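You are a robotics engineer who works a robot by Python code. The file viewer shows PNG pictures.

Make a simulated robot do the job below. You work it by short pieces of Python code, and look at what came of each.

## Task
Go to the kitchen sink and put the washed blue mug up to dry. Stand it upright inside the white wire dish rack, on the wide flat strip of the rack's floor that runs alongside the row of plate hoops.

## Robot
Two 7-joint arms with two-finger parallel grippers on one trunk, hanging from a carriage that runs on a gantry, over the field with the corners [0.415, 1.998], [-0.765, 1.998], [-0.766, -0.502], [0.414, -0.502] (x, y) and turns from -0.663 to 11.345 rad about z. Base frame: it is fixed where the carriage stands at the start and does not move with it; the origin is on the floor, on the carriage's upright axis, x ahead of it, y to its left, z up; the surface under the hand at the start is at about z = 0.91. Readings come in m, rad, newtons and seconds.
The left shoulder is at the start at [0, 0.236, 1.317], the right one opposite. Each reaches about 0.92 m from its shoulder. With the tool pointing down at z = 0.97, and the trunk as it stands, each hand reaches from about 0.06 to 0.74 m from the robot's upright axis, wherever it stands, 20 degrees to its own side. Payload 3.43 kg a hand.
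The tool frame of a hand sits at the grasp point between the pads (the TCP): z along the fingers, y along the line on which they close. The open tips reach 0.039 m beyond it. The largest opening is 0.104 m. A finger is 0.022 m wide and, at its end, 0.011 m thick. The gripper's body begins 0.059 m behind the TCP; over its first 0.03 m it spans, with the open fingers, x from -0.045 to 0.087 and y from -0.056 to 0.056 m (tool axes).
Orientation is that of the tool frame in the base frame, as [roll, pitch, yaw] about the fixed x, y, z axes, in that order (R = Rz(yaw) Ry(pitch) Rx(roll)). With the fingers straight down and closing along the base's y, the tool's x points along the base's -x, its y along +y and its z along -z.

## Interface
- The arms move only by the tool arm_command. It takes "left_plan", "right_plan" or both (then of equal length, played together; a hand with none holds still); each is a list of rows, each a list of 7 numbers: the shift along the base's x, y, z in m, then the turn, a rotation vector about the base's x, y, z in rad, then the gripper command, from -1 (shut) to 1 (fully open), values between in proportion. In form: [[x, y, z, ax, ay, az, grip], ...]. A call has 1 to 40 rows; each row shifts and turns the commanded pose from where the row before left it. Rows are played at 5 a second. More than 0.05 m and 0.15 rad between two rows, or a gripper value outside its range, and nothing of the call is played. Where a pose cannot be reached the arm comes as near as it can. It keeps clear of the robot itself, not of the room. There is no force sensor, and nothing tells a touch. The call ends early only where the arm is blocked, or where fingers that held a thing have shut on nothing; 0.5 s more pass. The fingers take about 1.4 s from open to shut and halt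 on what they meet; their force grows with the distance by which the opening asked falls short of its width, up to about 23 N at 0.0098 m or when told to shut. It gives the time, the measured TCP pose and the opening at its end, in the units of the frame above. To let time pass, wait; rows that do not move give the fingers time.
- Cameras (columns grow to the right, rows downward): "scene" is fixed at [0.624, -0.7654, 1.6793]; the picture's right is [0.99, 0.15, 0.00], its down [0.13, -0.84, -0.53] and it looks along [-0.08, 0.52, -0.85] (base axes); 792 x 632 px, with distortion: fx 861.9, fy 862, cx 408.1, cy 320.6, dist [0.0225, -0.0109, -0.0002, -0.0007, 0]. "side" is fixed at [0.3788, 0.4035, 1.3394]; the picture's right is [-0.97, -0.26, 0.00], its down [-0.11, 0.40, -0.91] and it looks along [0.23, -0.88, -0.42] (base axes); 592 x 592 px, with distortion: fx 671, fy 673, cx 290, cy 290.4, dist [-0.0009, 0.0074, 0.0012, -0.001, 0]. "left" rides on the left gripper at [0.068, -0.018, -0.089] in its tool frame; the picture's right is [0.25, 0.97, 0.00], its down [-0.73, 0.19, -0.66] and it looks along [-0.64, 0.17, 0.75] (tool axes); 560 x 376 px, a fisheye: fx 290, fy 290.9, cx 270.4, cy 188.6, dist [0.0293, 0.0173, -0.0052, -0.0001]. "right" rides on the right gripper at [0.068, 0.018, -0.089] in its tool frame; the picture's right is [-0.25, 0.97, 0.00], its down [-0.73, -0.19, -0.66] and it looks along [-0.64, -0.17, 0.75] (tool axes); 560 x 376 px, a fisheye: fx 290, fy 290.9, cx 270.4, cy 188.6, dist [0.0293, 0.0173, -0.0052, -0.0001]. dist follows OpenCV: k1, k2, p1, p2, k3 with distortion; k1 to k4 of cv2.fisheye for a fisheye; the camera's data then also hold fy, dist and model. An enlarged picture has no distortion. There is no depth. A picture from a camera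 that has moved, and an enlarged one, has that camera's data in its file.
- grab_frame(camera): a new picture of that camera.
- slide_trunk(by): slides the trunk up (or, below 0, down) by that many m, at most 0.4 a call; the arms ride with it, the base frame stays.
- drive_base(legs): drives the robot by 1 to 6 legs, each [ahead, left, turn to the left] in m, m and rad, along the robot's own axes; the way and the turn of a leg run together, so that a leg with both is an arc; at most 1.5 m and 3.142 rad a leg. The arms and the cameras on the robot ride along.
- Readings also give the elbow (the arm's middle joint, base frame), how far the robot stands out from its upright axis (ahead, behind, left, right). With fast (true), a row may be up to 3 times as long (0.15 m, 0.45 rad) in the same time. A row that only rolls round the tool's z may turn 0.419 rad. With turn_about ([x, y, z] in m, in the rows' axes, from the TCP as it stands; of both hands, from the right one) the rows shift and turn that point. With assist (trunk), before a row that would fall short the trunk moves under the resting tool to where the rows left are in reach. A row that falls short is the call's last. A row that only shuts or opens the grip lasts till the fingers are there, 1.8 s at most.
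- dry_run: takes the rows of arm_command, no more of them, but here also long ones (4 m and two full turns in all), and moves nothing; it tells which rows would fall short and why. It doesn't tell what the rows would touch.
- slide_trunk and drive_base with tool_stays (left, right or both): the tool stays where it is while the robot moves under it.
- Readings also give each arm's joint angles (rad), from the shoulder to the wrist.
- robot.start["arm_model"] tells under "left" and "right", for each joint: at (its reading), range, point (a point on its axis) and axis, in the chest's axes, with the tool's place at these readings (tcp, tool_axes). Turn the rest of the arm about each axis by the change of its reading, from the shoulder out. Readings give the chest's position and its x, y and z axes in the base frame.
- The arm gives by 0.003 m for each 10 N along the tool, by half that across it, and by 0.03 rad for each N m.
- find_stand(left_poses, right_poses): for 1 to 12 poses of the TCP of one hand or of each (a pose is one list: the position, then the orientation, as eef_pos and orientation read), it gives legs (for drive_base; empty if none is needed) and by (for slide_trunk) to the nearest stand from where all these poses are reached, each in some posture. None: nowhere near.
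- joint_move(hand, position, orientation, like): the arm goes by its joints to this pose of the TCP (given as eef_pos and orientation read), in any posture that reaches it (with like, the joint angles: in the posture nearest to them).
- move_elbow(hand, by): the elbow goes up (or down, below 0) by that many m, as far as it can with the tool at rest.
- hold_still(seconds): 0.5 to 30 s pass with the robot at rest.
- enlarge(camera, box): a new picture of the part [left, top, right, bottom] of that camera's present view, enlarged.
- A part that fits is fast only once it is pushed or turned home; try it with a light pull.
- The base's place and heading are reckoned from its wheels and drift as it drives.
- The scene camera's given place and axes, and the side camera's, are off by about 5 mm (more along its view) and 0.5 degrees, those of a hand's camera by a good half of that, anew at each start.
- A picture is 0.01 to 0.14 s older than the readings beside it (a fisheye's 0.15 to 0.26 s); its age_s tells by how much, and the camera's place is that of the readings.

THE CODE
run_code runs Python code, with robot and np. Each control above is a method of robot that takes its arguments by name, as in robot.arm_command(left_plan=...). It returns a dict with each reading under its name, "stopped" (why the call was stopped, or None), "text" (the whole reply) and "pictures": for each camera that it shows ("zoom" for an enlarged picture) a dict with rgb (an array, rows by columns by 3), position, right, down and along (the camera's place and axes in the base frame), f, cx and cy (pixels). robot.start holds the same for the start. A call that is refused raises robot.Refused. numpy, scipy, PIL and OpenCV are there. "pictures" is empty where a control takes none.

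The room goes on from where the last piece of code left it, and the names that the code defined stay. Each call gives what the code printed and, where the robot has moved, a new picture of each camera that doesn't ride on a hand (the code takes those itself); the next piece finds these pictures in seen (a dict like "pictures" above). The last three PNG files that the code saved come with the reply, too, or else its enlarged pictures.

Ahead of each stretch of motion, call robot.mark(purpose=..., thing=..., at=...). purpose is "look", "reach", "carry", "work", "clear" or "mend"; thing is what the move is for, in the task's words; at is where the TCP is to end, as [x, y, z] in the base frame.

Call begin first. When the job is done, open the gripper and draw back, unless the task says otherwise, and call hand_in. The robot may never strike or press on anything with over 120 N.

Request:
begin()

```text
The code runs in /workdir/runs/start0.
t: 0.0
left_eef_pos: [0.4745, -0.0425, 1.1144]
left_orientation: [-3.141, 0.0, -3.141]
left_gripper_width: 0.1042
left_joint angles: [-0.529, 0.222, 1.281, 0.559, 1.848, 2.861, 2.377]
left_elbow: [0.1736, 0.1378, 1.1851]
right_eef_pos: [0.3693, -0.5557, 1.1147]
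right_orientation: [-3.138, 0.001, -3.141]
right_gripper_width: 0.1038
right_joint angles: [0.712, -0.154, 1.66, 0.557, 1.847, 2.861, 1.134]
right_elbow: [0.1036, -0.3272, 1.185]
trunk travel left (down, up): [-0.41, 0.23]
robot x, y, heading: [-0.0011, -0.0013, -0.006]
stands out: [0.537, 0.1, 0.333, 0.622]
chest position: [-0.0002, 0.0, 1.3168]
chest axes: [[1.0, 0.0, 0.0], [0.0, 1.0, 0.0], [0.0, 0.0, 1.0]]
at 0 s; pictures: scene, side
```

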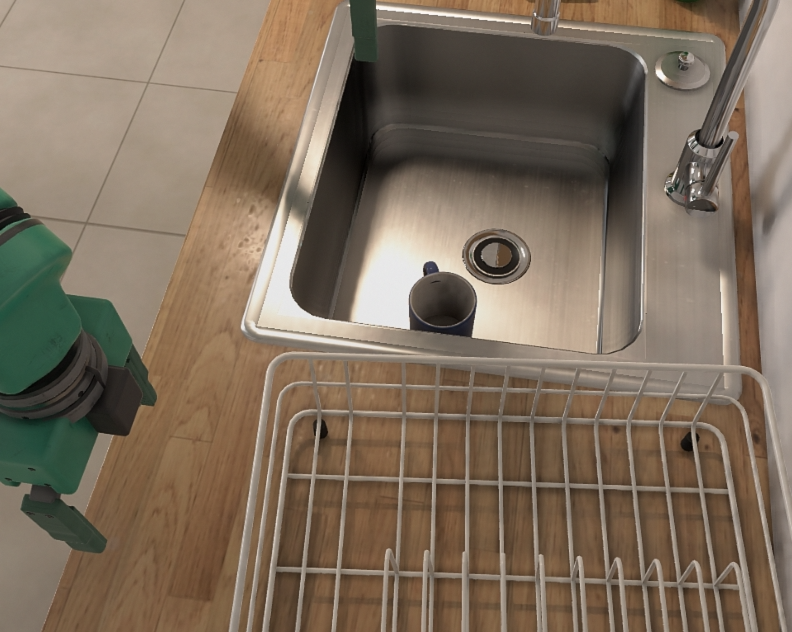

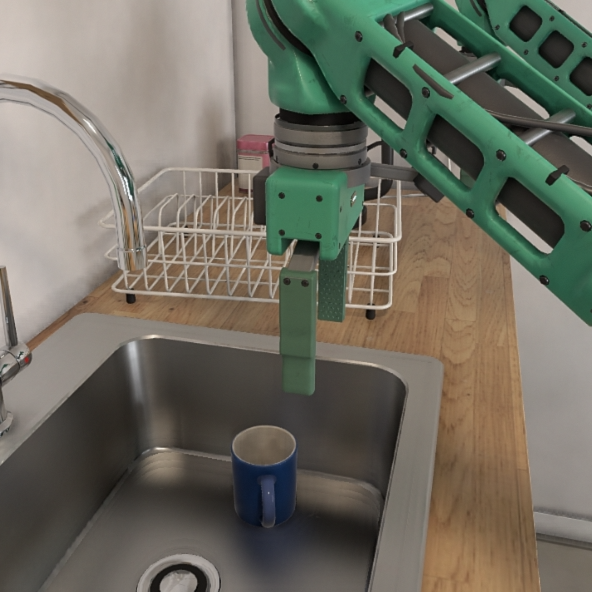

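```python
from PIL import Image
import cv2, json
S=robot.start
print(S.keys())
print(S['arm_model'])
def save(p,name): Image.fromarray(p['rgb']).save(name)
P={}
for c in ['scene','side','left','right']:
    r=robot.grab_frame(camera=c)
    p=r['pictures'][c]; P[c]=p
    print(c,{k:v for k,v in p.items() if k!='rgb'})
    save(p,c+'0.png')
```

```text
dict_keys(['stopped', 'text', 't', 'left_eef_pos', 'left_orientation', 'left_gripper_width', 'left_joint angles', 'left_elbow', 'right_eef_pos', 'right_orientation', 'right_gripper_width', 'right_joint angles', 'right_elbow', 'trunk travel left (down, up)', 'robot x, y, heading', 'stands out', 'chest position', 'chest axes', 'pictures', 'arm_model'])
{'left': {'at': [-0.52953, 0.22148, 1.28125, 0.55798, 1.84761, 2.8599, 2.37627], 'range': [[-1.8675, 1.8675], [-1.15192, 2.16421], [-0.45379, 1.65806], [0.03491, 2.56563], [-2.86234, 2.86234], [-2.86234, 2.86234], [-3.00197, 3.00197]], 'point': [[0.0, 0.2359, 0.1028], [0.0, 0.2359, 0.0], [0.0307, 0.218, -0.1577], [0.1721, 0.1352, -0.1313], [0.2791, 0.0726, -0.1077], [0.4741, -0.0416, 0.0128], [0.4741, -0.0416, -0.0572]], 'axis': [[0.0, 0.0, 1.0], [-0.5051, -0.8631, 0.0], [-0.5051, -0.8631, 0.0], [-0.5051, -0.8631, 0.0], [-0.7615, 0.4457, -0.4706], [-0.5996, 0.6251, 0.4996], [-0.0002, 0.0007, 1.0]], 'slides': [False, False, False, False, False, False, False], 'tcp': [0.4742, -0.0417, -0.2017], 'tool_axes': [[-1.0, 0.0005, -0.0001], [0.0005, 1.0, -0.0007], [0.0002, -0.0007, -1.0]]}, 'right': {'at': [0.71262, -0.15411, 1.65998, 0.55693, 1.84708, 2.8599, 1.13446], 'range': [[-1.8675, 1.8675], [-1.15192, 2.16421], [-0.45379, 1.65806], [0.03491, 2.56563], [-2.86234, 2.86234], [-2.86234, 2.86234], [-3.00197, 3.00197]], 'point': [[0.0, -0.2359, 0.1028], [0.0, -0.2359, 0.0], [-0.0188, -0.2197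, -0.1598], [0.1052, -0.3268, -0.1328], [0.1989, -0.4078, -0.1089], [0.3697, -0.5554, 0.012], [0.3699, -0.5555, -0.058]], 'axis': [[0.0, 0.0, -1.0], [-0.6538, -0.7567, 0.0], [-0.6538, -0.7567, 0.0], [-0.6538, -0.7567, 0.0], [0.6669, -0.5762, 0.4724], [0.7858, -0.3668, -0.498], [0.002, -0.0016, -1.0]], 'slides': [False, False, False, False, False, False, False], 'tcp': [0.3702, -0.5557, -0.2025], 'tool_axes': [[-1.0, 0.0001, -0.002], [0.0001, 1.0, -0.0016], [0.002, -0.0016, -1.0]]}}
scene {'position': array([ 0.624 , -0.7654,  1.6793]), 'right': array([0.9881, 0.1536, 0.    ]), 'down': array([ 0.1306, -0.8398, -0.5269]), 'along': array([-0.0809,  0.5206, -0.8499]), 'f': 861.9, 'cx': 408.1, 'cy': 320.6, 'fy': 862.0, 'dist': array([ 0.0225, -0.0109, -0.0002, -0.0007,  0.    ]), 'model': 'radial', 'age_s': 0.022}
side {'position': array([0.3788, 0.4035, 1.3394]), 'right': array([-0.9665, -0.2568,  0.    ]), 'down': array([-0.107 ,  0.4026, -0.9091]), 'along': array([ 0.2335, -0.8786, -0.4166]), 'f': 671.0, 'cx': 290.0, 'cy': 290.4, 'fy': 673.0, 'dist': array([-0.0009,  0.0074,  0.0012, -0.001 ,  0.    ]), 'model': 'radial', 'age_s': 0.029}
left {'position': array([ 0.4047, -0.0586,  1.2013]), 'right': array([-0.2525,  0.9676, -0.0013]), 'down': array([0.7288, 0.1911, 0.6575]), 'along': array([ 0.6365,  0.1651, -0.7535]), 'f': 290.0, 'cx': 270.4, 'cy': 188.6, 'fy': 290.9, 'dist': array([ 0.0293,  0.0173, -0.0052, -0.0001]), 'model': 'fisheye', 'age_s': 0.207}
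right {'position': array([ 0.3015, -0.5376,  1.2021]), 'right': array([ 0.253 ,  0.9675, -0.0019]), 'down': array([ 0.728 , -0.1891,  0.659 ]), 'along': array([ 0.6373, -0.1681, -0.7521]), 'f': 290.0, 'cx': 270.4, 'cy': 188.6, 'fy': 290.9, 'dist': array([ 0.0293,  0.0173, -0.0052, -0.0001]), 'model': 'fisheye', 'age_s': 0.229}
at 0 s; pictures: side0.png, left0.png, right0.png
```

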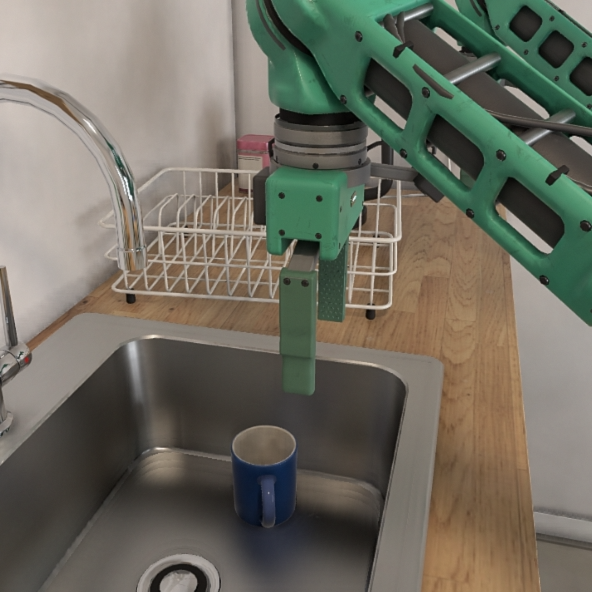

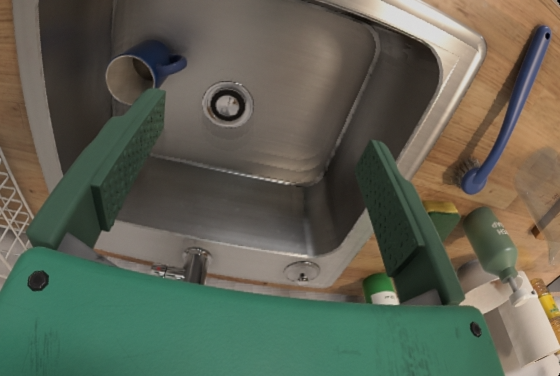

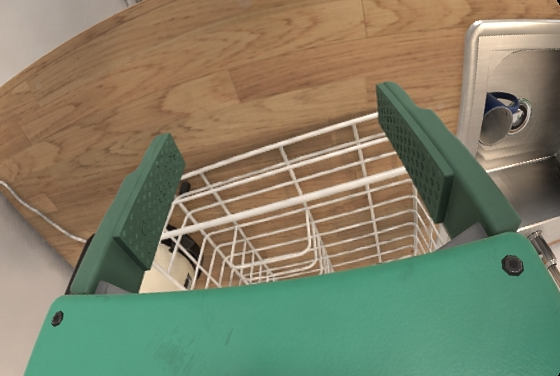

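```python
Z={}
def zoom(c,box,name):
    r=robot.enlarge(camera=c,box=box); p=r['pictures']['zoom']; Z[name]=p; save(p,name+'.png')
    print(name,p['rgb'].shape,{k:v for k,v in p.items() if k!='rgb'})
    return p
zoom('scene',[380,240,500,360],'zs_mug')
zoom('side',[200,410,330,540],'zd_mug')
zoom('left',[90,15,210,135],'zl_mug')
```

```text
zs_mug (632, 792, 3) {'position': array([ 0.624 , -0.7654,  1.6793]), 'right': array([0.9881, 0.1536, 0.    ]), 'down': array([ 0.1306, -0.8398, -0.5269]), 'along': array([-0.0809,  0.5206, -0.8499]), 'f': 4543.3, 'cx': 227.8, 'cy': 424.6, 'age_s': 0.022}
zd_mug (592, 592, 3) {'position': array([0.3788, 0.4035, 1.3394]), 'right': array([-0.9665, -0.2568,  0.    ]), 'down': array([-0.107 ,  0.4026, -0.9091]), 'along': array([ 0.2335, -0.8786, -0.4166]), 'f': 3055.9, 'cx': 409.3, 'cy': -541.3, 'age_s': 0.029}
zl_mug (560, 560, 3) {'position': array([ 0.4047, -0.0586,  1.2013]), 'right': array([-0.2525,  0.9676, -0.0013]), 'down': array([0.7288, 0.1911, 0.6575]), 'along': array([ 0.6365,  0.1651, -0.7535]), 'f': 948.9, 'cx': 762.0, 'cy': 734.9, 'age_s': 0.207}
at 0 s; pictures: zs_mug.png, zd_mug.png, zl_mug.png
```

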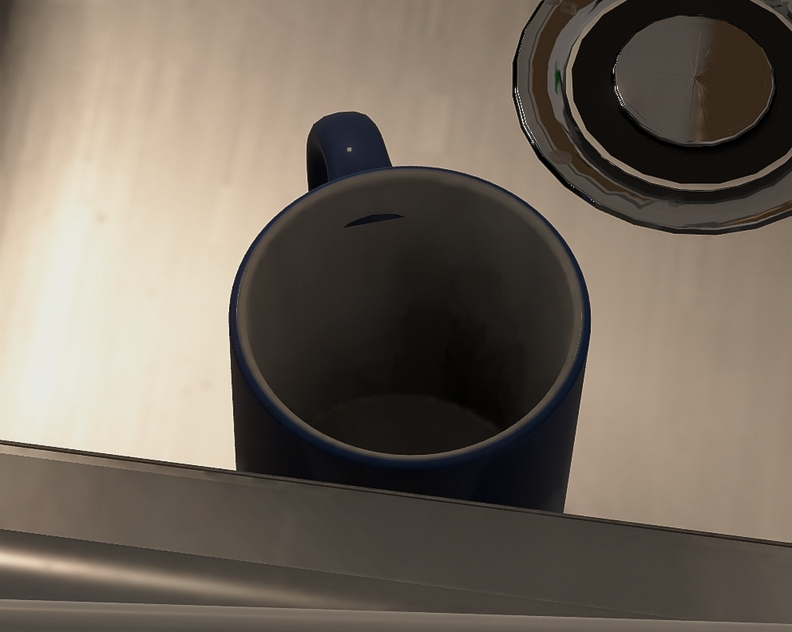

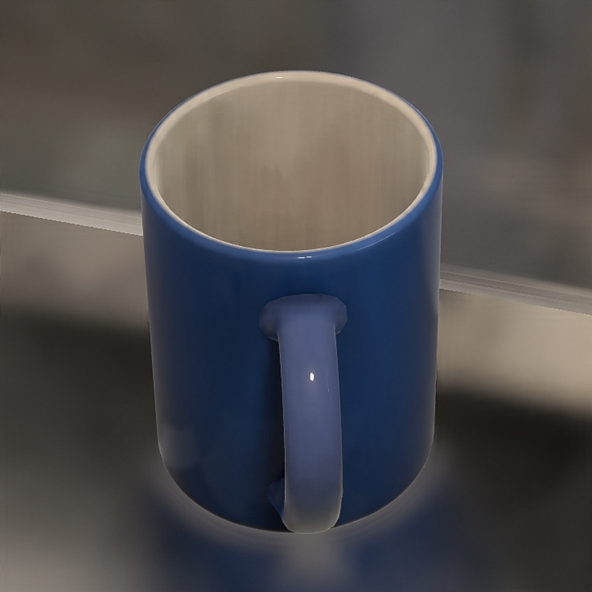

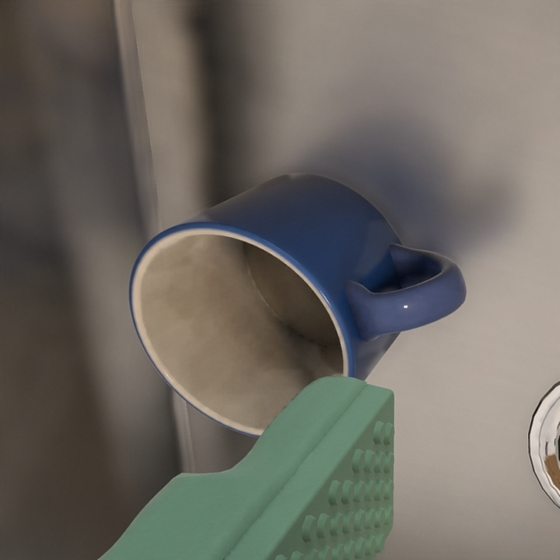

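```python
zoom('scene',[220,330,520,632],'zs_rackL')
zoom('scene',[490,330,792,632],'zs_rackR')
zoom('side',[90,130,410,340],'zd_rack')
```

```text
zs_rackL (632, 792, 3) {'position': array([ 0.624 , -0.7654,  1.6793]), 'right': array([0.9881, 0.1536, 0.    ]), 'down': array([ 0.1306, -0.8398, -0.5269]), 'along': array([-0.0809,  0.5206, -0.8499]), 'f': 1809.4, 'cx': 475.7, 'cy': -19.8, 'age_s': 0.022}
zs_rackR (632, 792, 3) {'position': array([ 0.624 , -0.7654,  1.6793]), 'right': array([0.9881, 0.1536, 0.    ]), 'down': array([ 0.1306, -0.8398, -0.5269]), 'along': array([-0.0809,  0.5206, -0.8499]), 'f': 1809.4, 'cx': -66.0, 'cy': -19.8, 'age_s': 0.022}
zd_rack (592, 592, 3) {'position': array([0.3788, 0.4035, 1.3394]), 'right': array([-0.9665, -0.2568,  0.    ]), 'down': array([-0.107 ,  0.4026, -0.9091]), 'along': array([ 0.2335, -0.8786, -0.4166]), 'f': 1241.0, 'cx': 369.6, 'cy': 398.2, 'age_s': 0.029}
at 0 s; pictures: zs_rackL.png, zs_rackR.png, zd_rack.png
```

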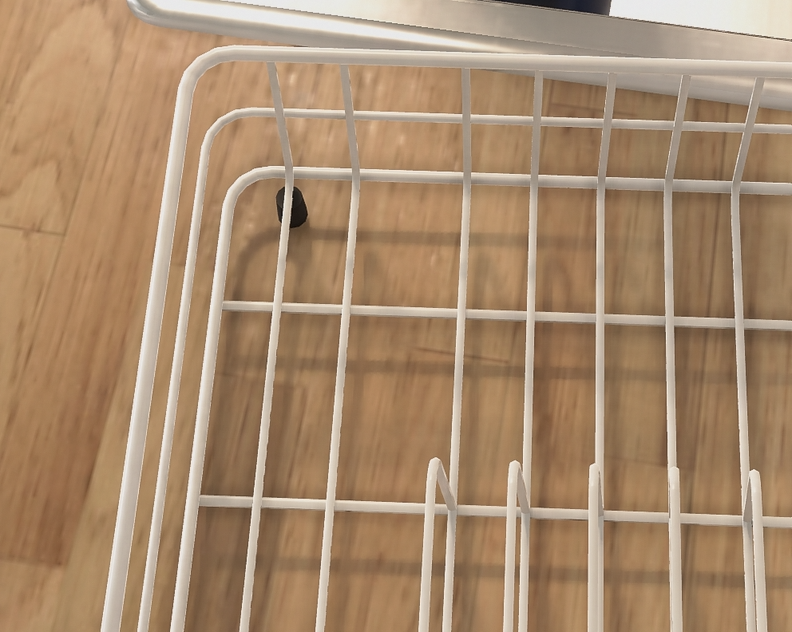

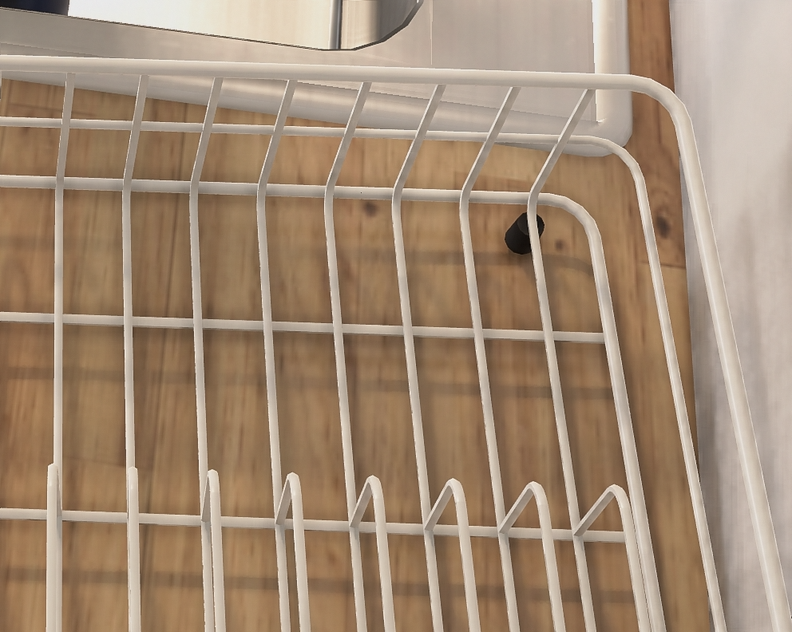

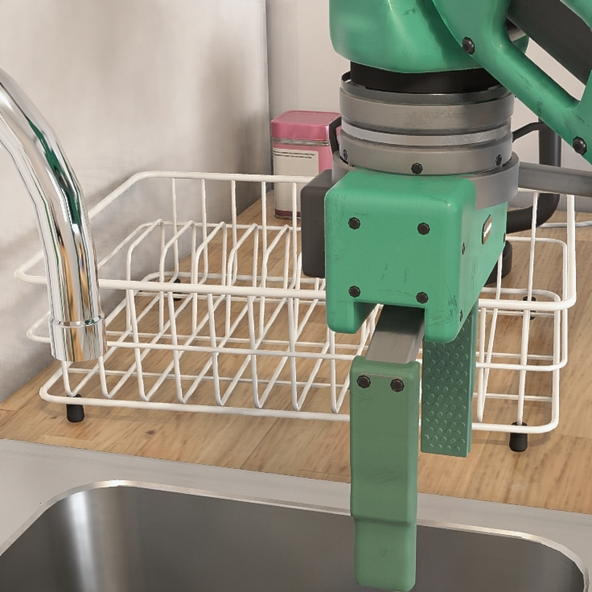

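```python
from scipy.optimize import least_squares
from scipy.spatial.transform import Rotation as Rot
def Rc(p): return np.array([p['right'],p['down'],p['along']])
def ray(p,uv):
    uv=np.array(uv,float).reshape(-1,1,2)
    K=np.array([[p['f'],0,p['cx']],[0,p.get('fy',p['f']),p['cy']],[0,0,1]])
    m=p.get('model')
    if m=='fisheye': n=cv2.fisheye.undistortPoints(uv,K,np.array(p['dist']))
    elif m: n=cv2.undistortPoints(uv,K,np.array(p['dist']))
    else: n=cv2.undistortPoints(uv,K,None)
    n=n.reshape(-1,2); d=np.c_[n,np.ones(len(n))]@Rc(p)
    d/=np.linalg.norm(d,axis=1)[:,None]
    return d if len(d)>1 else d[0]
def proj(p,X):
    X=np.array(X,float).reshape(-1,3); c=(X-p['position'])@Rc(p).T
    K=np.array([[p['f'],0,p['cx']],[0,p.get('fy',p['f']),p['cy']],[0,0,1]])
    m=p.get('model')
    if m=='fisheye': u,_=cv2.fisheye.projectPoints(c.reshape(-1,1,3),np.zeros(3),np.zeros(3),K,np.array(p['dist']))
    else: u,_=cv2.projectPoints(c,np.zeros(3),np.zeros(3),K,np.array(p['dist']) if m else None)
    return u.reshape(-1,2)
def onz(p,uv,z):
    d=np.atleast_2d(ray(p,uv)); o=np.array(p['position']); X=o+d*((z-o[2])/d[:,2])[:,None]
    return X if len(X)>1 else X[0]
def tri(obs):
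    A=np.zeros((3,3));b=np.zeros(3)
    for p,uv in obs:
        d=ray(p,uv);M=np.eye(3)-np.outer(d,d);A+=M;b+=M@p['position']
    X=np.linalg.solve(A,b)
    e=[np.linalg.norm(np.cross(X-p['position'],ray(p,uv))) for p,uv in obs]
    return X.round(4),np.round(e,4)
np.set_printoptions(precision=4,suppress=True)
rim={'zs_mug':[(229,318),(590,318),(410,166),(410,470),(280,210),(545,216),(285,428),(540,423)],
'zd_mug':[(140,170),(443,165),(295,70),(295,262),(190,98),(400,97),(190,235),(395,234)],
'zl_mug':[(129,292),(200,222),(150,243),(280,250),(335,310),(160,370),(210,418),(250,435)]}
def res(q):
    return np.concatenate([np.linalg.norm(onz(Z[k],v,q[2])[:,:2]-q[:2],axis=1)-q[3] for k,v in rim.items()])
s=least_squares(res,[0.55,-0.2,0.83,0.04]);print(s.x,s.fun)
for k,v in rim.items():
    for z in [s.x[2]-.01,s.x[2],s.x[2]+.01]:
        X=onz(Z[k],v,z)[:,:2]
        f=least_squares(lambda q:np.linalg.norm(X-q[:2],axis=1)-q[2],[.55,-.2,.04]);print(k,round(z,4),f.x)
print('drain',tri([(P['scene'],(497,255)),(P['side'],(178,584)),(P['left'],(228,105))]))
print('foot near robot',tri([(Z['zs_rackL'],(293,216)),(Z['zd_rack'],(518,447))]))
print('foot far',tri([(Z['zs_rackR'],(520,242)),(Z['zd_rack'],(76,417))]))
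```

```text
[ 0.575  -0.2161  0.8382  0.0396] [-0.0039  0.0045  0.0005  0.001  -0.0028  0.0042 -0.0017  0.0033  0.0002
 -0.0003  0.0027 -0.0016  0.0017  0.0015 -0.0024 -0.0014 -0.0004  0.0034
  0.0015  0.003   0.0018 -0.0046 -0.005  -0.005 ]
zs_mug 0.8282 [ 0.5787 -0.2092  0.0406]
zs_mug 0.8382 [ 0.5792 -0.2157  0.0401]
zs_mug 0.8482 [ 0.5797 -0.2222  0.0396]
zd_mug 0.8282 [ 0.5796 -0.2307  0.0405]
zd_mug 0.8382 [ 0.5757 -0.2183  0.0397]
zd_mug 0.8482 [ 0.5717 -0.2059  0.0389]
zl_mug 0.8282 [ 0.5753 -0.2197  0.0397]
zl_mug 0.8382 [ 0.5707 -0.2154  0.0387]
zl_mug 0.8482 [ 0.5661 -0.2111  0.0376]
drain (array([ 0.6316, -0.0764,  0.7462]), array([0.0056, 0.002 , 0.0063]))
foot near robot (array([ 0.4867, -0.436 ,  0.9142]), array([0.001, 0.001]))
foot far (array([ 0.8347, -0.3964,  0.9158]), array([0.002, 0.002]))
at 0 s; pictures: none, as the robot has not moved
```

```python
zoom('right',[150,90,450,300],'zr_rack')
zoom('side',[100,200,270,320],'zd_rack2')
zoom('side',[270,190,420,330],'zd_rack3')
```

```text
zr_rack (560, 560, 3) {'position': array([ 0.3015, -0.5376,  1.2021]), 'right': array([ 0.253 ,  0.9675, -0.0019]), 'down': array([ 0.728 , -0.1891,  0.659 ]), 'along': array([ 0.6373, -0.1681, -0.7521]), 'f': 467.5, 'cx': 214.8, 'cy': 266.6, 'age_s': 0.229}
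zd_rack2 (592, 592, 3) {'position': array([0.3788, 0.4035, 1.3394]), 'right': array([-0.9665, -0.2568,  0.    ]), 'down': array([-0.107 ,  0.4026, -0.9091]), 'along': array([ 0.2335, -0.8786, -0.4166]), 'f': 2337.8, 'cx': 661.6, 'cy': 401.8, 'age_s': 0.029}
zd_rack3 (592, 592, 3) {'position': array([0.3788, 0.4035, 1.3394]), 'right': array([-0.9665, -0.2568,  0.    ]), 'down': array([-0.107 ,  0.4026, -0.9091]), 'along': array([ 0.2335, -0.8786, -0.4166]), 'f': 2645.4, 'cx': 78.8, 'cy': 415.7, 'age_s': 0.029}
at 0 s; pictures: zr_rack.png, zd_rack2.png, zd_rack3.png
```

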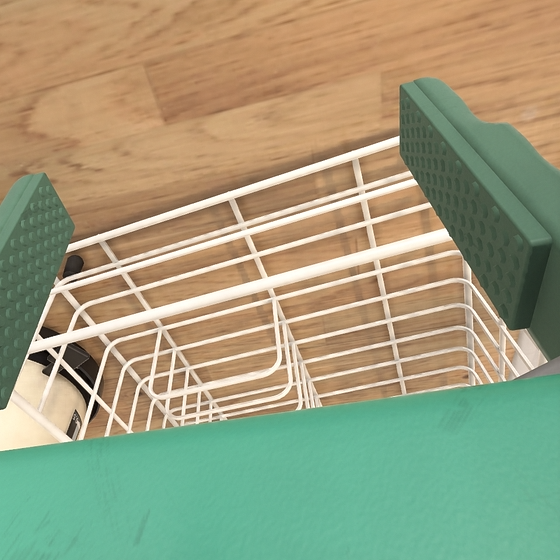

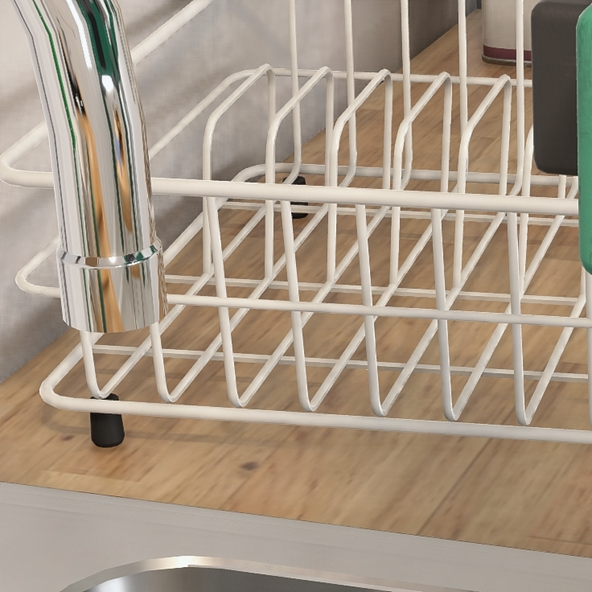

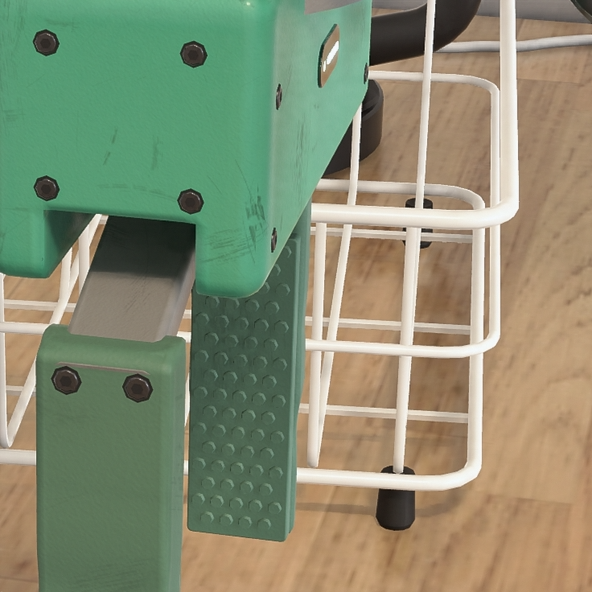

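```python
L,R_,D2,D3=Z['zs_rackL'],Z['zs_rackR'],Z['zd_rack2'],Z['zd_rack3']
for n,o in {'w0 bottom':[(L,(290,172)),(D3,(398,472))],'w0 top':[(L,(271,54)),(D3,(413,218))],'w1 bottom':[(L,(356,174)),(D3,(313,465))],
 'cross1 frame':[(L,(217,305)),(D3,(475,418)),(Z['zr_rack'],(354,155))],'cross2 frame':[(L,(194,500)),(D3,(477,330)),(Z['zr_rack'],(229,196))],
 'wlast bottom':[(R_,(532,198)),(D2,(98,394))],'wlast-1':[(R_,(465,196)),(D2,(168,398))],'wlast-3':[(R_,(329,193)),(D2,(309,407))],'wlast-5':[(R_,(195,187)),(D2,(451,416))],
 'hoop foot':[(R_,(578,531)),(D2,(208,277))],'hoop top':[(R_,(618,488)),(D2,(212,120))]}.items():
    print(n,tri(o))
print('side sink corner',onz(P['side'],[(441,360),(80,314),(408,385),(130,340),(368,590)],0.915))
print('scene sink',onz(P['scene'],[(243,333),(740,398),(722,38),(340,3),(310,316),(610,353),(291,285),(641,320),(646,70),(620,46),(385,25)],0.915))
# faucet
print('spout',tri([(P['scene'],(544,30)),(P['side'],(132,268))]))
print('faucet base',tri([(P['scene'],(692,190)),(P['left'],(197,252))]))
```

```text
w0 bottom (array([ 0.4852, -0.4253,  0.9382]), array([0.001, 0.001]))
w0 top (array([ 0.4842, -0.4186,  1.0346]), array([0.0011, 0.0011]))
w1 bottom (array([ 0.5148, -0.422 ,  0.9388]), array([0.0012, 0.0012]))
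cross1 frame (array([ 0.4648, -0.4893,  0.9311]), array([0.0018, 0.0018, 0.0026]))
cross2 frame (array([ 0.4748, -0.5739,  0.9306]), array([0.0018, 0.0019, 0.0025]))
wlast bottom (array([ 0.8326, -0.3865,  0.9407]), array([0.0028, 0.0028]))
wlast-1 (array([ 0.8029, -0.3901,  0.9407]), array([0.0029, 0.0029]))
wlast-3 (array([ 0.7433, -0.3974,  0.9402]), array([0.0025, 0.0025]))
wlast-5 (array([ 0.6839, -0.4034,  0.9403]), array([0.0024, 0.0024]))
hoop foot (array([ 0.8503, -0.531 ,  0.9354]), array([0.0024, 0.0024]))
hoop top (array([ 0.8431, -0.5363,  1.0111]), array([0.0014, 0.0014]))
side sink corner [[ 0.3828 -0.3403  0.915 ]
 [ 0.8823 -0.3389  0.915 ]
 [ 0.4166 -0.2726  0.915 ]
 [ 0.779  -0.288   0.915 ]
 [ 0.4168  0.0262  0.915 ]]
scene sink [[ 0.3851 -0.3383  0.915 ]
 [ 0.8884 -0.3357  0.915 ]
 [ 0.8889  0.1933  0.915 ]
 [ 0.3835  0.1858  0.915 ]
 [ 0.449  -0.3074  0.915 ]
 [ 0.7605 -0.304   0.915 ]
 [ 0.4206 -0.2722  0.915 ]
 [ 0.7911 -0.2592  0.915 ]
 [ 0.792   0.1185  0.915 ]
 [ 0.7583  0.1583  0.915 ]
 [ 0.4507  0.1518  0.915 ]]
spout (array([ 0.6482, -0.0757,  1.1172]), array([0.0016, 0.0016]))
faucet base (array([ 0.8425, -0.0757,  0.9056]), array([0.0097, 0.0097]))
at 0 s; pictures: none, as the robot has not moved
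```

```python
C=np.array([0.575,-0.216,0.838])
print('handle top root',tri([(Z['zd_mug'],(305,312)),(Z['zl_mug'],(358,310))]))
print('handle tip scene',[onz(Z['zs_mug'],(342,112),z) for z in (0.80,0.81)])
print('handle tip left',[onz(Z['zl_mug'],(466,288),z) for z in (0.78,0.79,0.80)])
for z in (0.735,0.74,0.745,0.75):
    X=onz(Z['zd_mug'],[(165,470),(200,508),(250,528),(350,523),(400,495),(430,455)],z)
    print(z,np.linalg.norm(X[:,:2]-[0.5757,-0.2183],axis=1))
for ang in (-84,-65,-50):
    a=np.radians(ang)
    plan=[[0.575-0.3693,-0.216+0.5557,0,0,0,a,1],[0,0,0.81-1.1147,0,0,0,1],[0,0,0.33,0,0,0,1],[0.055,-0.27,0,0,0,0,1],[0,0,-0.13,0,0,0,1]]
    r=robot.dry_run(right_plan=plan);print(ang,r['text'])
```

```text
handle top root (array([ 0.5585, -0.1793,  0.8224]), array([0.0026, 0.0026]))
handle tip scene [array([ 0.5537, -0.1362,  0.8   ]), array([ 0.5545, -0.1433,  0.81  ])]
handle tip left [array([ 0.5522, -0.1485,  0.78  ]), array([ 0.5487, -0.1463,  0.79  ]), array([ 0.5452, -0.1442,  0.8   ])]
0.735 [0.0368 0.0308 0.0266 0.0262 0.0302 0.0365]
0.74 [0.0369 0.0335 0.0311 0.0307 0.0326 0.0363]
0.745 [0.0378 0.0368 0.0359 0.0354 0.0356 0.0369]
0.75 [0.0394 0.0404 0.0407 0.0403 0.0391 0.0382]
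-84 right hand would fall short: row 1, 2, 3, 4, 5 (row 1: joint 3, 6 at its end (1 is at the shoulder); short by 0.368 m and 1.361 rad; another posture of the arm reaches the last pose; with assist the robot looks for a place from which the rows are in reach)
-65 right hand would fall short: row 1, 2, 3, 5 (row 1: joint 3, 6 at its end (1 is at the shoulder); short by 0.372 m and 1.065 rad; another posture of the arm reaches the last pose; with assist the robot looks for a place from which the rows are in reach)
-50 right hand would fall short: row 1, 2, 3 (row 1: joint 3, 6 at its end (1 is at the shoulder); short by 0.372 m and 0.82 rad; another posture of the arm reaches the last pose; with assist the robot looks for a place from which the rows are in reach)
at 0 s; pictures: scene, side
```

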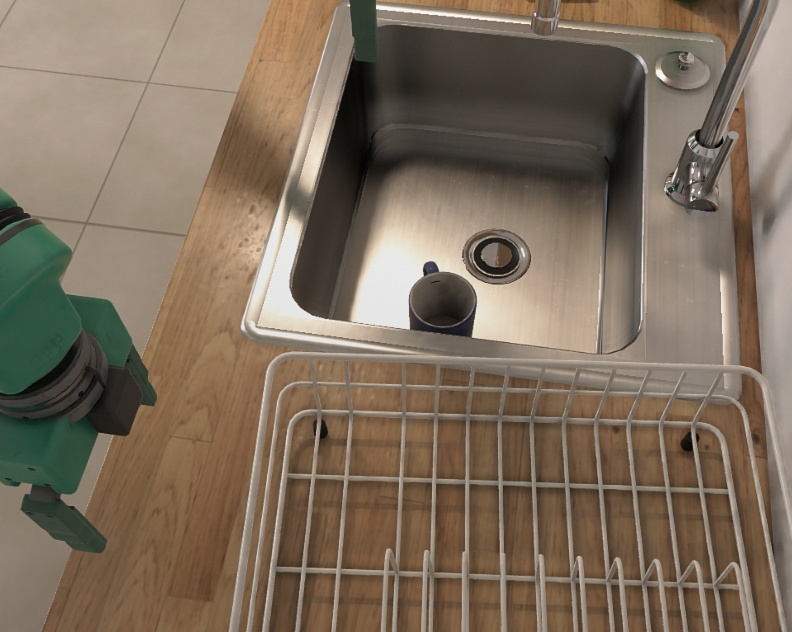

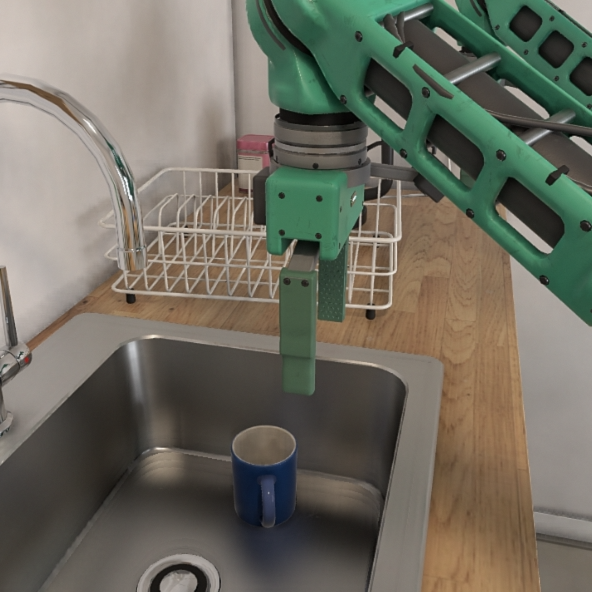

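```python
AM=S['arm_model']
def fk(h,q,chest=np.array([0,0,1.3168])):
    m=AM[h];Rm=np.eye(3);t=np.zeros(3);pts=[]
    for i in range(7):
        p=np.array(m['point'][i]);a=np.array(m['axis'][i]);a=a/np.linalg.norm(a)
        pts.append(Rm@p+t+chest)
        Ri=Rot.from_rotvec(a*(q[i]-m['at'][i])).as_matrix()
        t=Rm@(p-Ri@p)+t;Rm=Rm@Ri
    return Rm@np.array(m['tcp'])+t+chest,Rm@np.array(m['tool_axes']).T,np.array(pts)
R0=np.diag([-1.,1,-1])
def Rdown(deg): return Rot.from_euler('z',deg,degrees=True).as_matrix()@R0
def ik(h,pos,Rt,q0,chest=np.array([0,0,1.3168])):
    lo,hi=np.array(AM[h]['range']).T
    q0=np.clip(q0,lo+1e-4,hi-1e-4)
    def f(q):
        p,Rm,_=fk(h,q,chest)
        return np.r_[p-pos,0.3*Rot.from_matrix(Rm@Rt.T).as_rotvec(),1e-3*(q-q0)]
    s=least_squares(f,q0,bounds=(lo,hi),max_nfev=60)
    return s.x,np.linalg.norm(s.fun[:6])
q0=np.array(AM['right']['at'])
for z in (1.16,1.12,1.08,1.04,1.0,0.9,0.81,0.76,0.72,0.68):
    row=[]
    for r in (0.42,0.46,0.5,0.54,0.575,0.62,0.66,0.69):
        q,e=ik('right',np.array([r,-0.2359,z]),Rdown(-30),q0);row.append('%4.0f'%(e*1000))
    print(z,row)
for z in (1.1,1.0,0.9,0.81):
    q,e=ik('right',np.array([0.575,-0.216,z]),Rdown(-50),q0);print(z,q,e,fk('right',q)[2][3])
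```

```text
1.16 ['  60', '  44', '  18', '   0', '   0', '   0', '   0', '   0']
1.12 ['  34', '  20', '   0', '   0', '   0', '   0', '   0', '   0']
1.08 ['   8', '   0', '   0', '   0', '   0', '   0', '   0', '   0']
1.04 ['   0', '   0', '   0', '   0', '   0', '   0', '   0', '   0']
1.0 ['   0', '   0', '   0', '   0', '   0', '   0', '   0', '   0']
0.9 ['   0', '   0', '   0', '   0', '   0', '   0', '   8', '  28']
0.81 ['   0', '   0', '   0', '   0', '   7', '  24', '  44', '  62']
0.76 ['   1', '   4', '  10', '  18', '  28', '  44', '  64', '  81']
0.72 ['  16', '  20', '  25', '  33', '  43', '  60', '  80', '  98']
0.68 ['  29', '  33', '  39', '  48', '  58', '  76', '  97', ' 116']
1.1 [-0.0345  0.3758  0.9912  0.6937  1.845   2.862   2.7522] 1.322742923943257e-05 [ 0.2252 -0.2281  1.1704]
1.0 [-0.0345  0.3735  0.5888  1.0026  2.0949  2.5787  3.002 ] 3.23670226397748e-05 [ 0.2131 -0.2285  1.1046]
0.9 [-0.0177  0.6595 -0.2268  1.437   2.1704  2.4858  3.002 ] 0.03446574140545751 [ 0.201  -0.2323  1.0579]
0.81 [ 0.0238  0.614  -0.2276  1.3252  2.3408  2.2846  3.002 ] 0.08205872300906729 [ 0.1889 -0.2404  1.049 ]
at 0 s; pictures: none, as the robot has not moved
```

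```python
for d in (0.03,0.05,0.08,0.1,0.12,0.15):
    ch=np.array([0,0,1.3168-d])
    q,e=ik('right',np.array([0.575,-0.216,0.82]),Rdown(20),q0,ch)
    out=[d,'grasp err',round(e,4),'min yaw',round(20-np.degrees(3.0-q[6]),1),q.round(2)]
    for pos in ([0.575,-0.216,1.05],[0.58,-0.28,1.14],[0.6,-0.3,1.14],[0.63,-0.49,1.14],[0.63,-0.49,1.01]):
        q,e=ik('right',np.array(pos),Rdown(0),q0,ch);out+=['|',round(e,3),round(-np.degrees(3.0-q[6]))]
    print(*out)
for ang in (-15,-20,-25,-30):
    a=np.radians(ang)
    plan=[[0.1,0.08,0,0,0,a/2,1],[0.09,0.18,0,0,0,a/2,1],[0.575-0.5593,-0.216+0.2957,-0.1,0,0,0,1],[0,0,0.82-1.0147,0,0,0,1]]
    r=robot.dry_run(right_plan=plan);print(ang,r['text'])
zoom('scene',[0,280,200,580],'zs_hand')
zoom('side',[240,100,480,410],'zd_hand')
zoom('left',[0,0,260,220],'zl_wall')
```

```text
0.03 grasp err 0.0 min yaw -24.2 [-0.03  0.26  0.79  0.5   2.54  1.88  2.23] | 0.0 -57 | 0.0 -71 | 0.0 -72 | 0.0 -69 | 0.0 -56
0.05 grasp err 0.0 min yaw -26.0 [-0.03  0.24  0.83  0.52  2.51  1.94  2.2 ] | 0.0 -63 | 0.0 -71 | 0.0 -72 | 0.0 -70 | 0.0 -58
0.08 grasp err 0.0 min yaw -28.9 [-0.03  0.22  0.88  0.55  2.46  2.03  2.15] | 0.0 -64 | 0.0 -71 | 0.0 -72 | 0.0 -73 | 0.0 -61
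0.1 grasp err 0.0 min yaw -30.9 [-0.03  0.22  0.92  0.57  2.43  2.1   2.11] | 0.0 -64 | 0.006 -71 | 0.0 -72 | 0.0 -74 | 0.0 -63
0.12 grasp err 0.0 min yaw -33.1 [-0.03  0.22  0.94  0.58  2.39  2.16  2.07] | 0.0 -64 | 0.015 -71 | 0.005 -72 | 0.0 -75 | 0.0 -65
0.15 grasp err 0.0 min yaw -36.6 [-0.03  0.22  0.98  0.6   2.33  2.26  2.01] | 0.0 -64 | 0.028 -71 | 0.017 -72 | 0.0 -75 | 0.0 -68
-15 every row is in reach
-20 every row is in reach
-25 every row is in reach
-30 right hand would fall short: row 4 (row 4: joint 7 at its end (1 is at the shoulder); short by 0.02 m and 0.0 rad; another posture of the arm reaches the last pose; with assist the robot looks for a place from which the rows are in reach)
zs_hand (632, 792, 3) {'position': array([ 0.624 , -0.7654,  1.6793]), 'right': array([0.9881, 0.1536, 0.    ]), 'down': array([ 0.1306, -0.8398, -0.5269]), 'along': array([-0.0809,  0.5206, -0.8499]), 'f': 1822.3, 'cx': 863.9, 'cy': 85.6, 'age_s': 0.022}
zd_hand (592, 592, 3) {'position': array([0.3788, 0.4035, 1.3394]), 'right': array([-0.9665, -0.2568,  0.    ]), 'down': array([-0.107 ,  0.4026, -0.9091]), 'along': array([ 0.2335, -0.8786, -0.4166]), 'f': 1284.0, 'cx': 161.6, 'cy': 363.8, 'age_s': 0.029}
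zl_wall (560, 560, 3) {'position': array([ 0.4047, -0.0586,  1.2013]), 'right': array([-0.2525,  0.9676, -0.0013]), 'down': array([0.7288, 0.1911, 0.6575]), 'along': array([ 0.6365,  0.1651, -0.7535]), 'f': 371.4, 'cx': 573.2, 'cy': 451.8, 'age_s': 0.207}
at 0 s; pictures: scene, side, zs_hand.png, zd_hand.png, zl_wall.png
```

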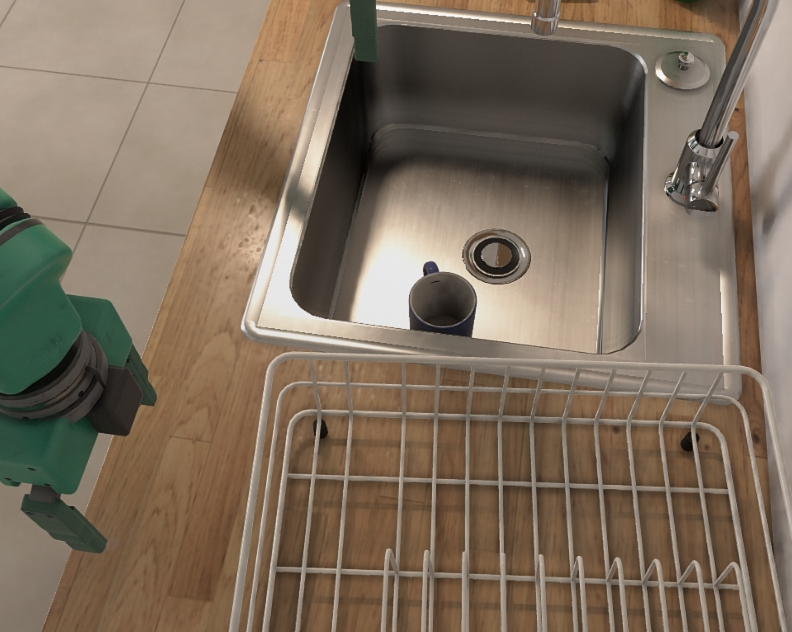

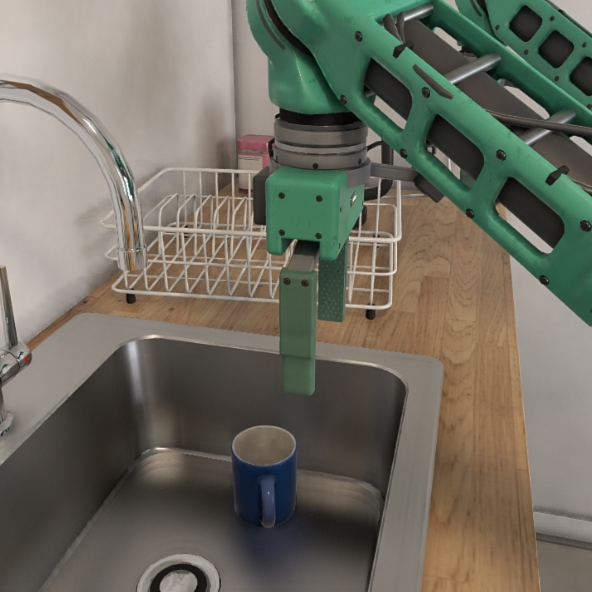

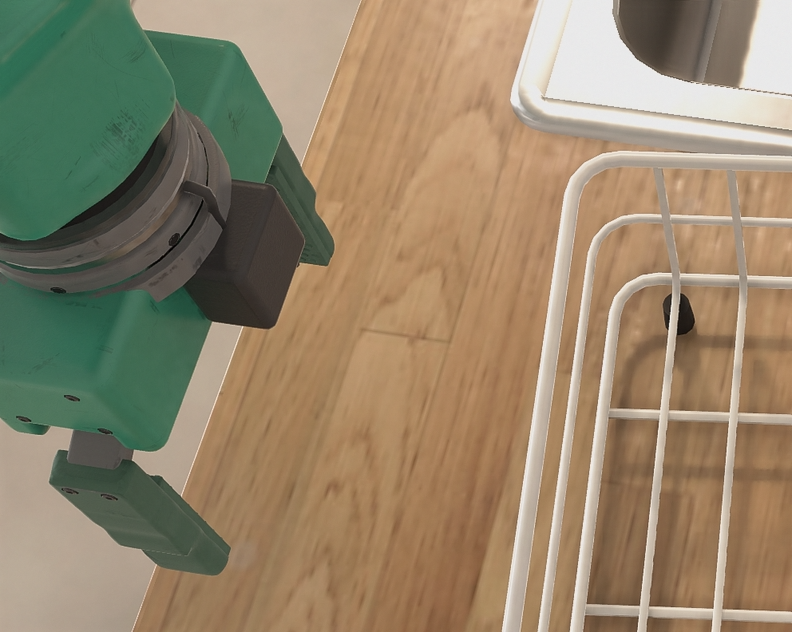

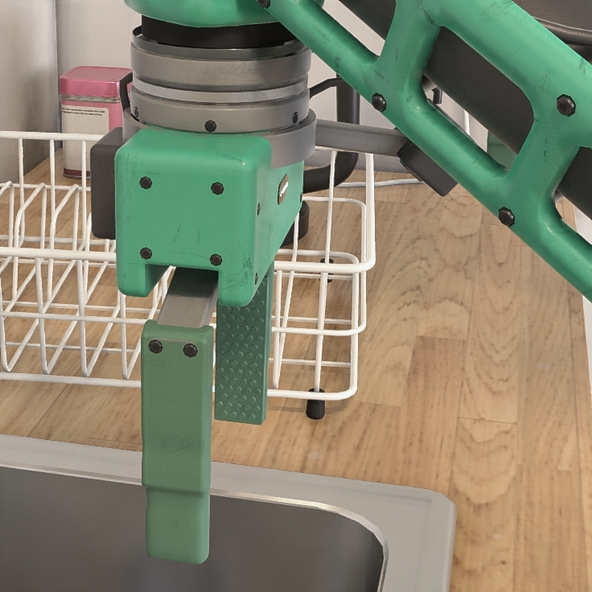

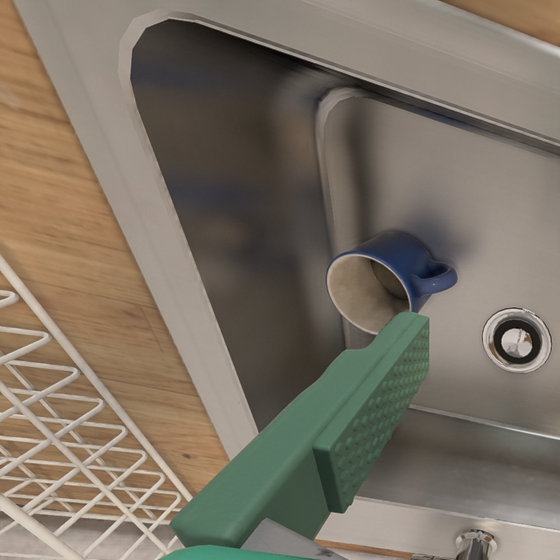

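```python
print('wall',onz(Z['zl_wall'],(321,190),0.757),onz(Z['zl_wall'],(190,290),0.915))
from scipy.interpolate import PchipInterpolator
cmd={'p':np.array(S['right_eef_pos']),'yaw':0.0}
def path(wps,yaws,grip,step=0.04):
    W=np.vstack([cmd['p']]+[np.array(w,float) for w in wps]);Y=np.radians([cmd['yaw']]+list(yaws))
    s=np.r_[0,np.cumsum(np.linalg.norm(np.diff(W,axis=0),axis=1))]
    f=PchipInterpolator(s,np.c_[W,Y])
    n=max(3,int(np.ceil(s[-1]/step))+3)
    v=np.minimum(1,np.minimum(np.arange(n)+0.7,n-np.arange(n)-0.5)/3);t=np.r_[0,np.cumsum(v)]/v.sum()*s[-1]
    X=f(t);d=np.diff(X,axis=0)
    return [[*map(float,r[:3]),0,0,float(r[3]),grip] for r in d],X
def show(r):
    for k in ['stopped','t','right_eef_pos','right_orientation','right_gripper_width','right_joint angles','right_elbow','left_eef_pos','chest position']: print(k,r.get(k))
def go(rows,X):
    r=robot.arm_command(right_plan=rows);cmd['p']=X[-1,:3].copy();cmd['yaw']=np.degrees(X[-1,3]);show(r);return r
rows,X=path([[0.47,-0.465,1.118],[0.55,-0.32,1.11],[0.573,-0.235,1.03],[0.575,-0.216,0.92]],[-9,-19,-24,-25],1)
print(X)
d=robot.dry_run(right_plan=rows);print(d['text'])
if 'every row is in reach' in d['text']:
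    robot.mark(purpose='reach',thing='blue mug',at=[0.575,-0.216,0.82])
    r=go(rows,X)
    p=robot.grab_frame(camera='right')['pictures']['right'];P['r1']=p;save(p,'r1.png')
```

```text
wall [ 0.5122 -0.2876  0.757 ] [ 0.5645 -0.3112  0.915 ]
[[ 0.3693 -0.5557  1.1147  0.    ]
 [ 0.3768 -0.5506  1.1152 -0.0105]
 [ 0.3945 -0.5378  1.1161 -0.0359]
 [ 0.4211 -0.5161  1.1172 -0.0755]
 [ 0.4481 -0.4903  1.1178 -0.1185]
 [ 0.4718 -0.4627  1.118  -0.1605]
 [ 0.4936 -0.4316  1.1175 -0.2024]
 [ 0.5141 -0.3976  1.1162 -0.2441]
 [ 0.532  -0.3631  1.1141 -0.284 ]
 [ 0.5462 -0.3304  1.1112 -0.3202]
 [ 0.5566 -0.2996  1.1029 -0.3535]
 [ 0.5656 -0.2679  1.0785 -0.3862]
 [ 0.5716 -0.2427  1.0464 -0.4114]
 [ 0.5736 -0.2302  1.015  -0.4233]
 [ 0.5744 -0.2218  0.9801 -0.4311]
 [ 0.5749 -0.2172  0.9477 -0.4352]
 [ 0.575  -0.2161  0.9271 -0.4363]
 [ 0.575  -0.216   0.92   -0.4363]]
every row is in reach
stopped None
t 3.9
right_eef_pos [0.5761, -0.2152, 0.9192]
right_orientation [3.14, -0.004, 2.705]
right_gripper_width 0.1038
right_joint angles [-0.037, 0.361, 0.471, 0.96, 2.334, 2.253, 2.806]
right_elbow [0.2017, -0.2291, 1.0879]
left_eef_pos [0.4744, -0.0425, 1.1143]
chest position [0.0006, 0.0009, 1.321]
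at 4 s; pictures: scene, side, r1.png
```

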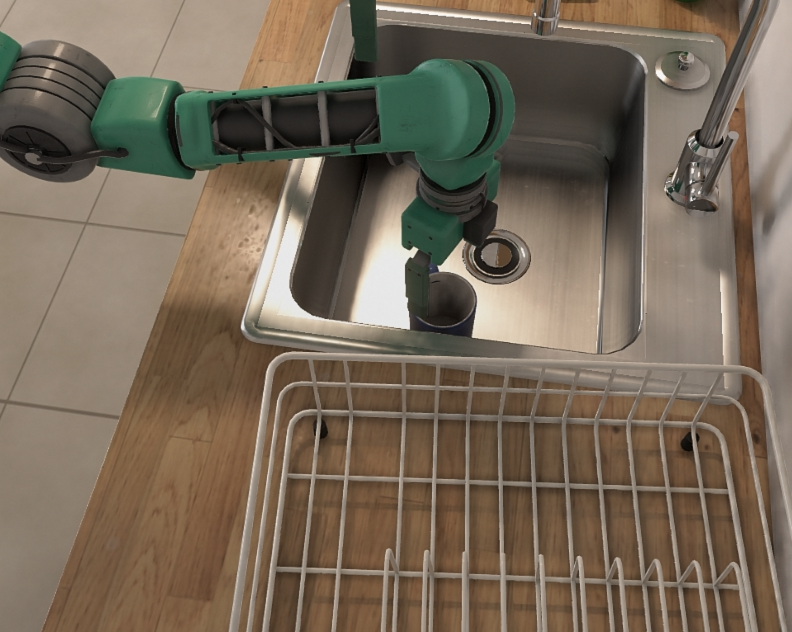

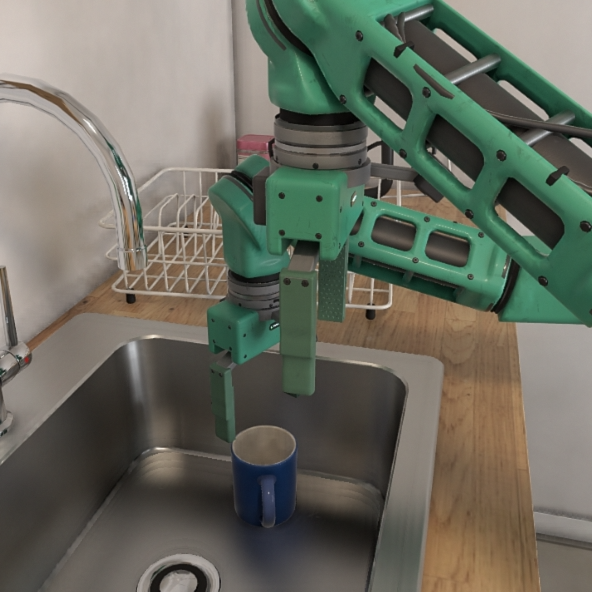

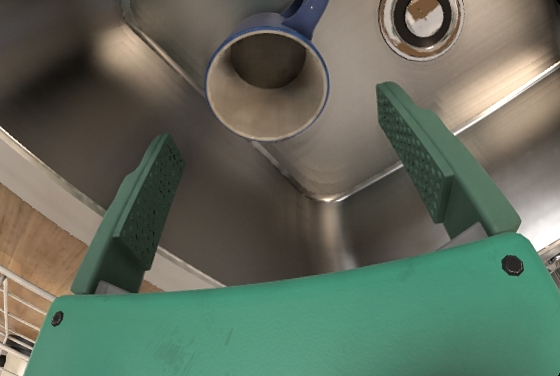

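```python
p=zoom('right',[185,0,355,160],'zr_mug')
th=np.linspace(0,2*np.pi,36,endpoint=False)
def circ(c,r): return np.c_[c[0]+r*np.cos(th),c[1]+r*np.sin(th),np.full(len(th),c[2])]
im=p['rgb'].copy()
for u in proj(p,circ(C,0.0398)): cv2.circle(im,tuple(int(round(a)) for a in u),2,(255,0,0),-1)
Image.fromarray(im).save('ov.png')
```

```text
zr_mug (560, 560, 3) {'position': array([ 0.5217, -0.1704,  1.0088]), 'right': array([ 0.6393,  0.769 , -0.0011]), 'down': array([ 0.5823, -0.4831,  0.6539]), 'along': array([ 0.5022, -0.4186, -0.7566]), 'f': 808.7, 'cx': 281.2, 'cy': 629.5, 'age_s': 0.223}
at 4 s; pictures: zr_mug.png, ov.png
```

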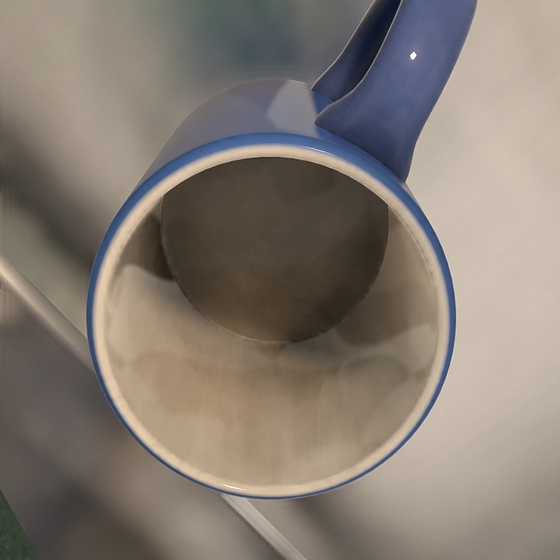

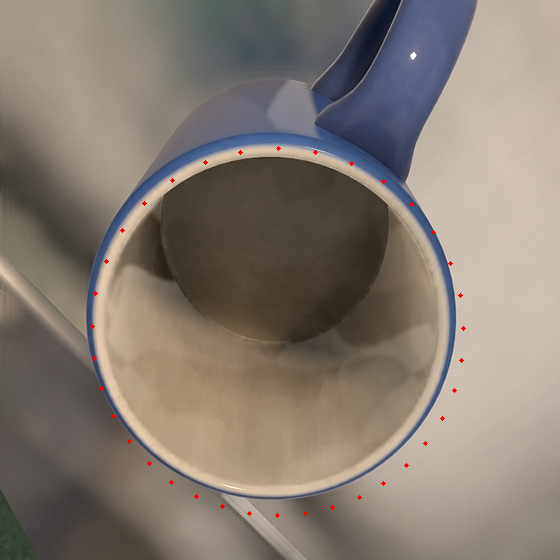

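```python
rim['zr_mug']=[(86,315),(456,315),(272,499),(275,134),(140,183),(410,189),(140,444),(400,448)]
for z in (0.832,0.835,0.838,0.841):
    X=onz(Z['zr_mug'],rim['zr_mug'],z)[:,:2]
    f=least_squares(lambda q:np.linalg.norm(X-q[:2],axis=1)-q[2],[.55,-.2,.04]);print(z,f.x,f.fun)
Rt=Rot.from_euler('xyz',r['right_orientation']).as_matrix();pt=np.array(r['right_eef_pos'])
tips=np.array([[sx*0.011,sy*0.052,0.039] for sx in(1,-1) for sy in (1,-1)])@Rt.T+pt
def ov(p,pts,name):
    im=p['rgb'].copy()
    for u in proj(p,pts): cv2.circle(im,tuple(int(round(a)) for a in u),2,(255,0,0),-1)
    Image.fromarray(im).save(name)
a=robot.enlarge(camera='right',box=[120,40,440,240])['pictures']['zoom'];ov(a,tips,'ov1.png')
a=robot.enlarge(camera='side',box=[190,340,330,480])['pictures']['zoom'];ov(a,tips,'ov2.png')
a=robot.enlarge(camera='scene',box=[380,230,500,350])['pictures']['zoom'];ov(a,tips,'ov3.png')
```

```text
0.832 [ 0.5731 -0.2162  0.0404] [ 0.0001 -0.     -0.0001 -0.0006  0.0001  0.0006  0.0001 -0.0001]
0.835 [ 0.5722 -0.2154  0.0397] [ 0.0001 -0.     -0.0001 -0.0006  0.0001  0.0006  0.0001 -0.0001]
0.838 [ 0.5714 -0.2146  0.039 ] [ 0.0001 -0.     -0.0001 -0.0006  0.0001  0.0005  0.0001 -0.0001]
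0.841 [ 0.5705 -0.2138  0.0383] [ 0.0001 -0.     -0.0001 -0.0006  0.0001  0.0005  0.0001 -0.0001]
at 4 s; pictures: ov1.png, ov2.png, ov3.png
```

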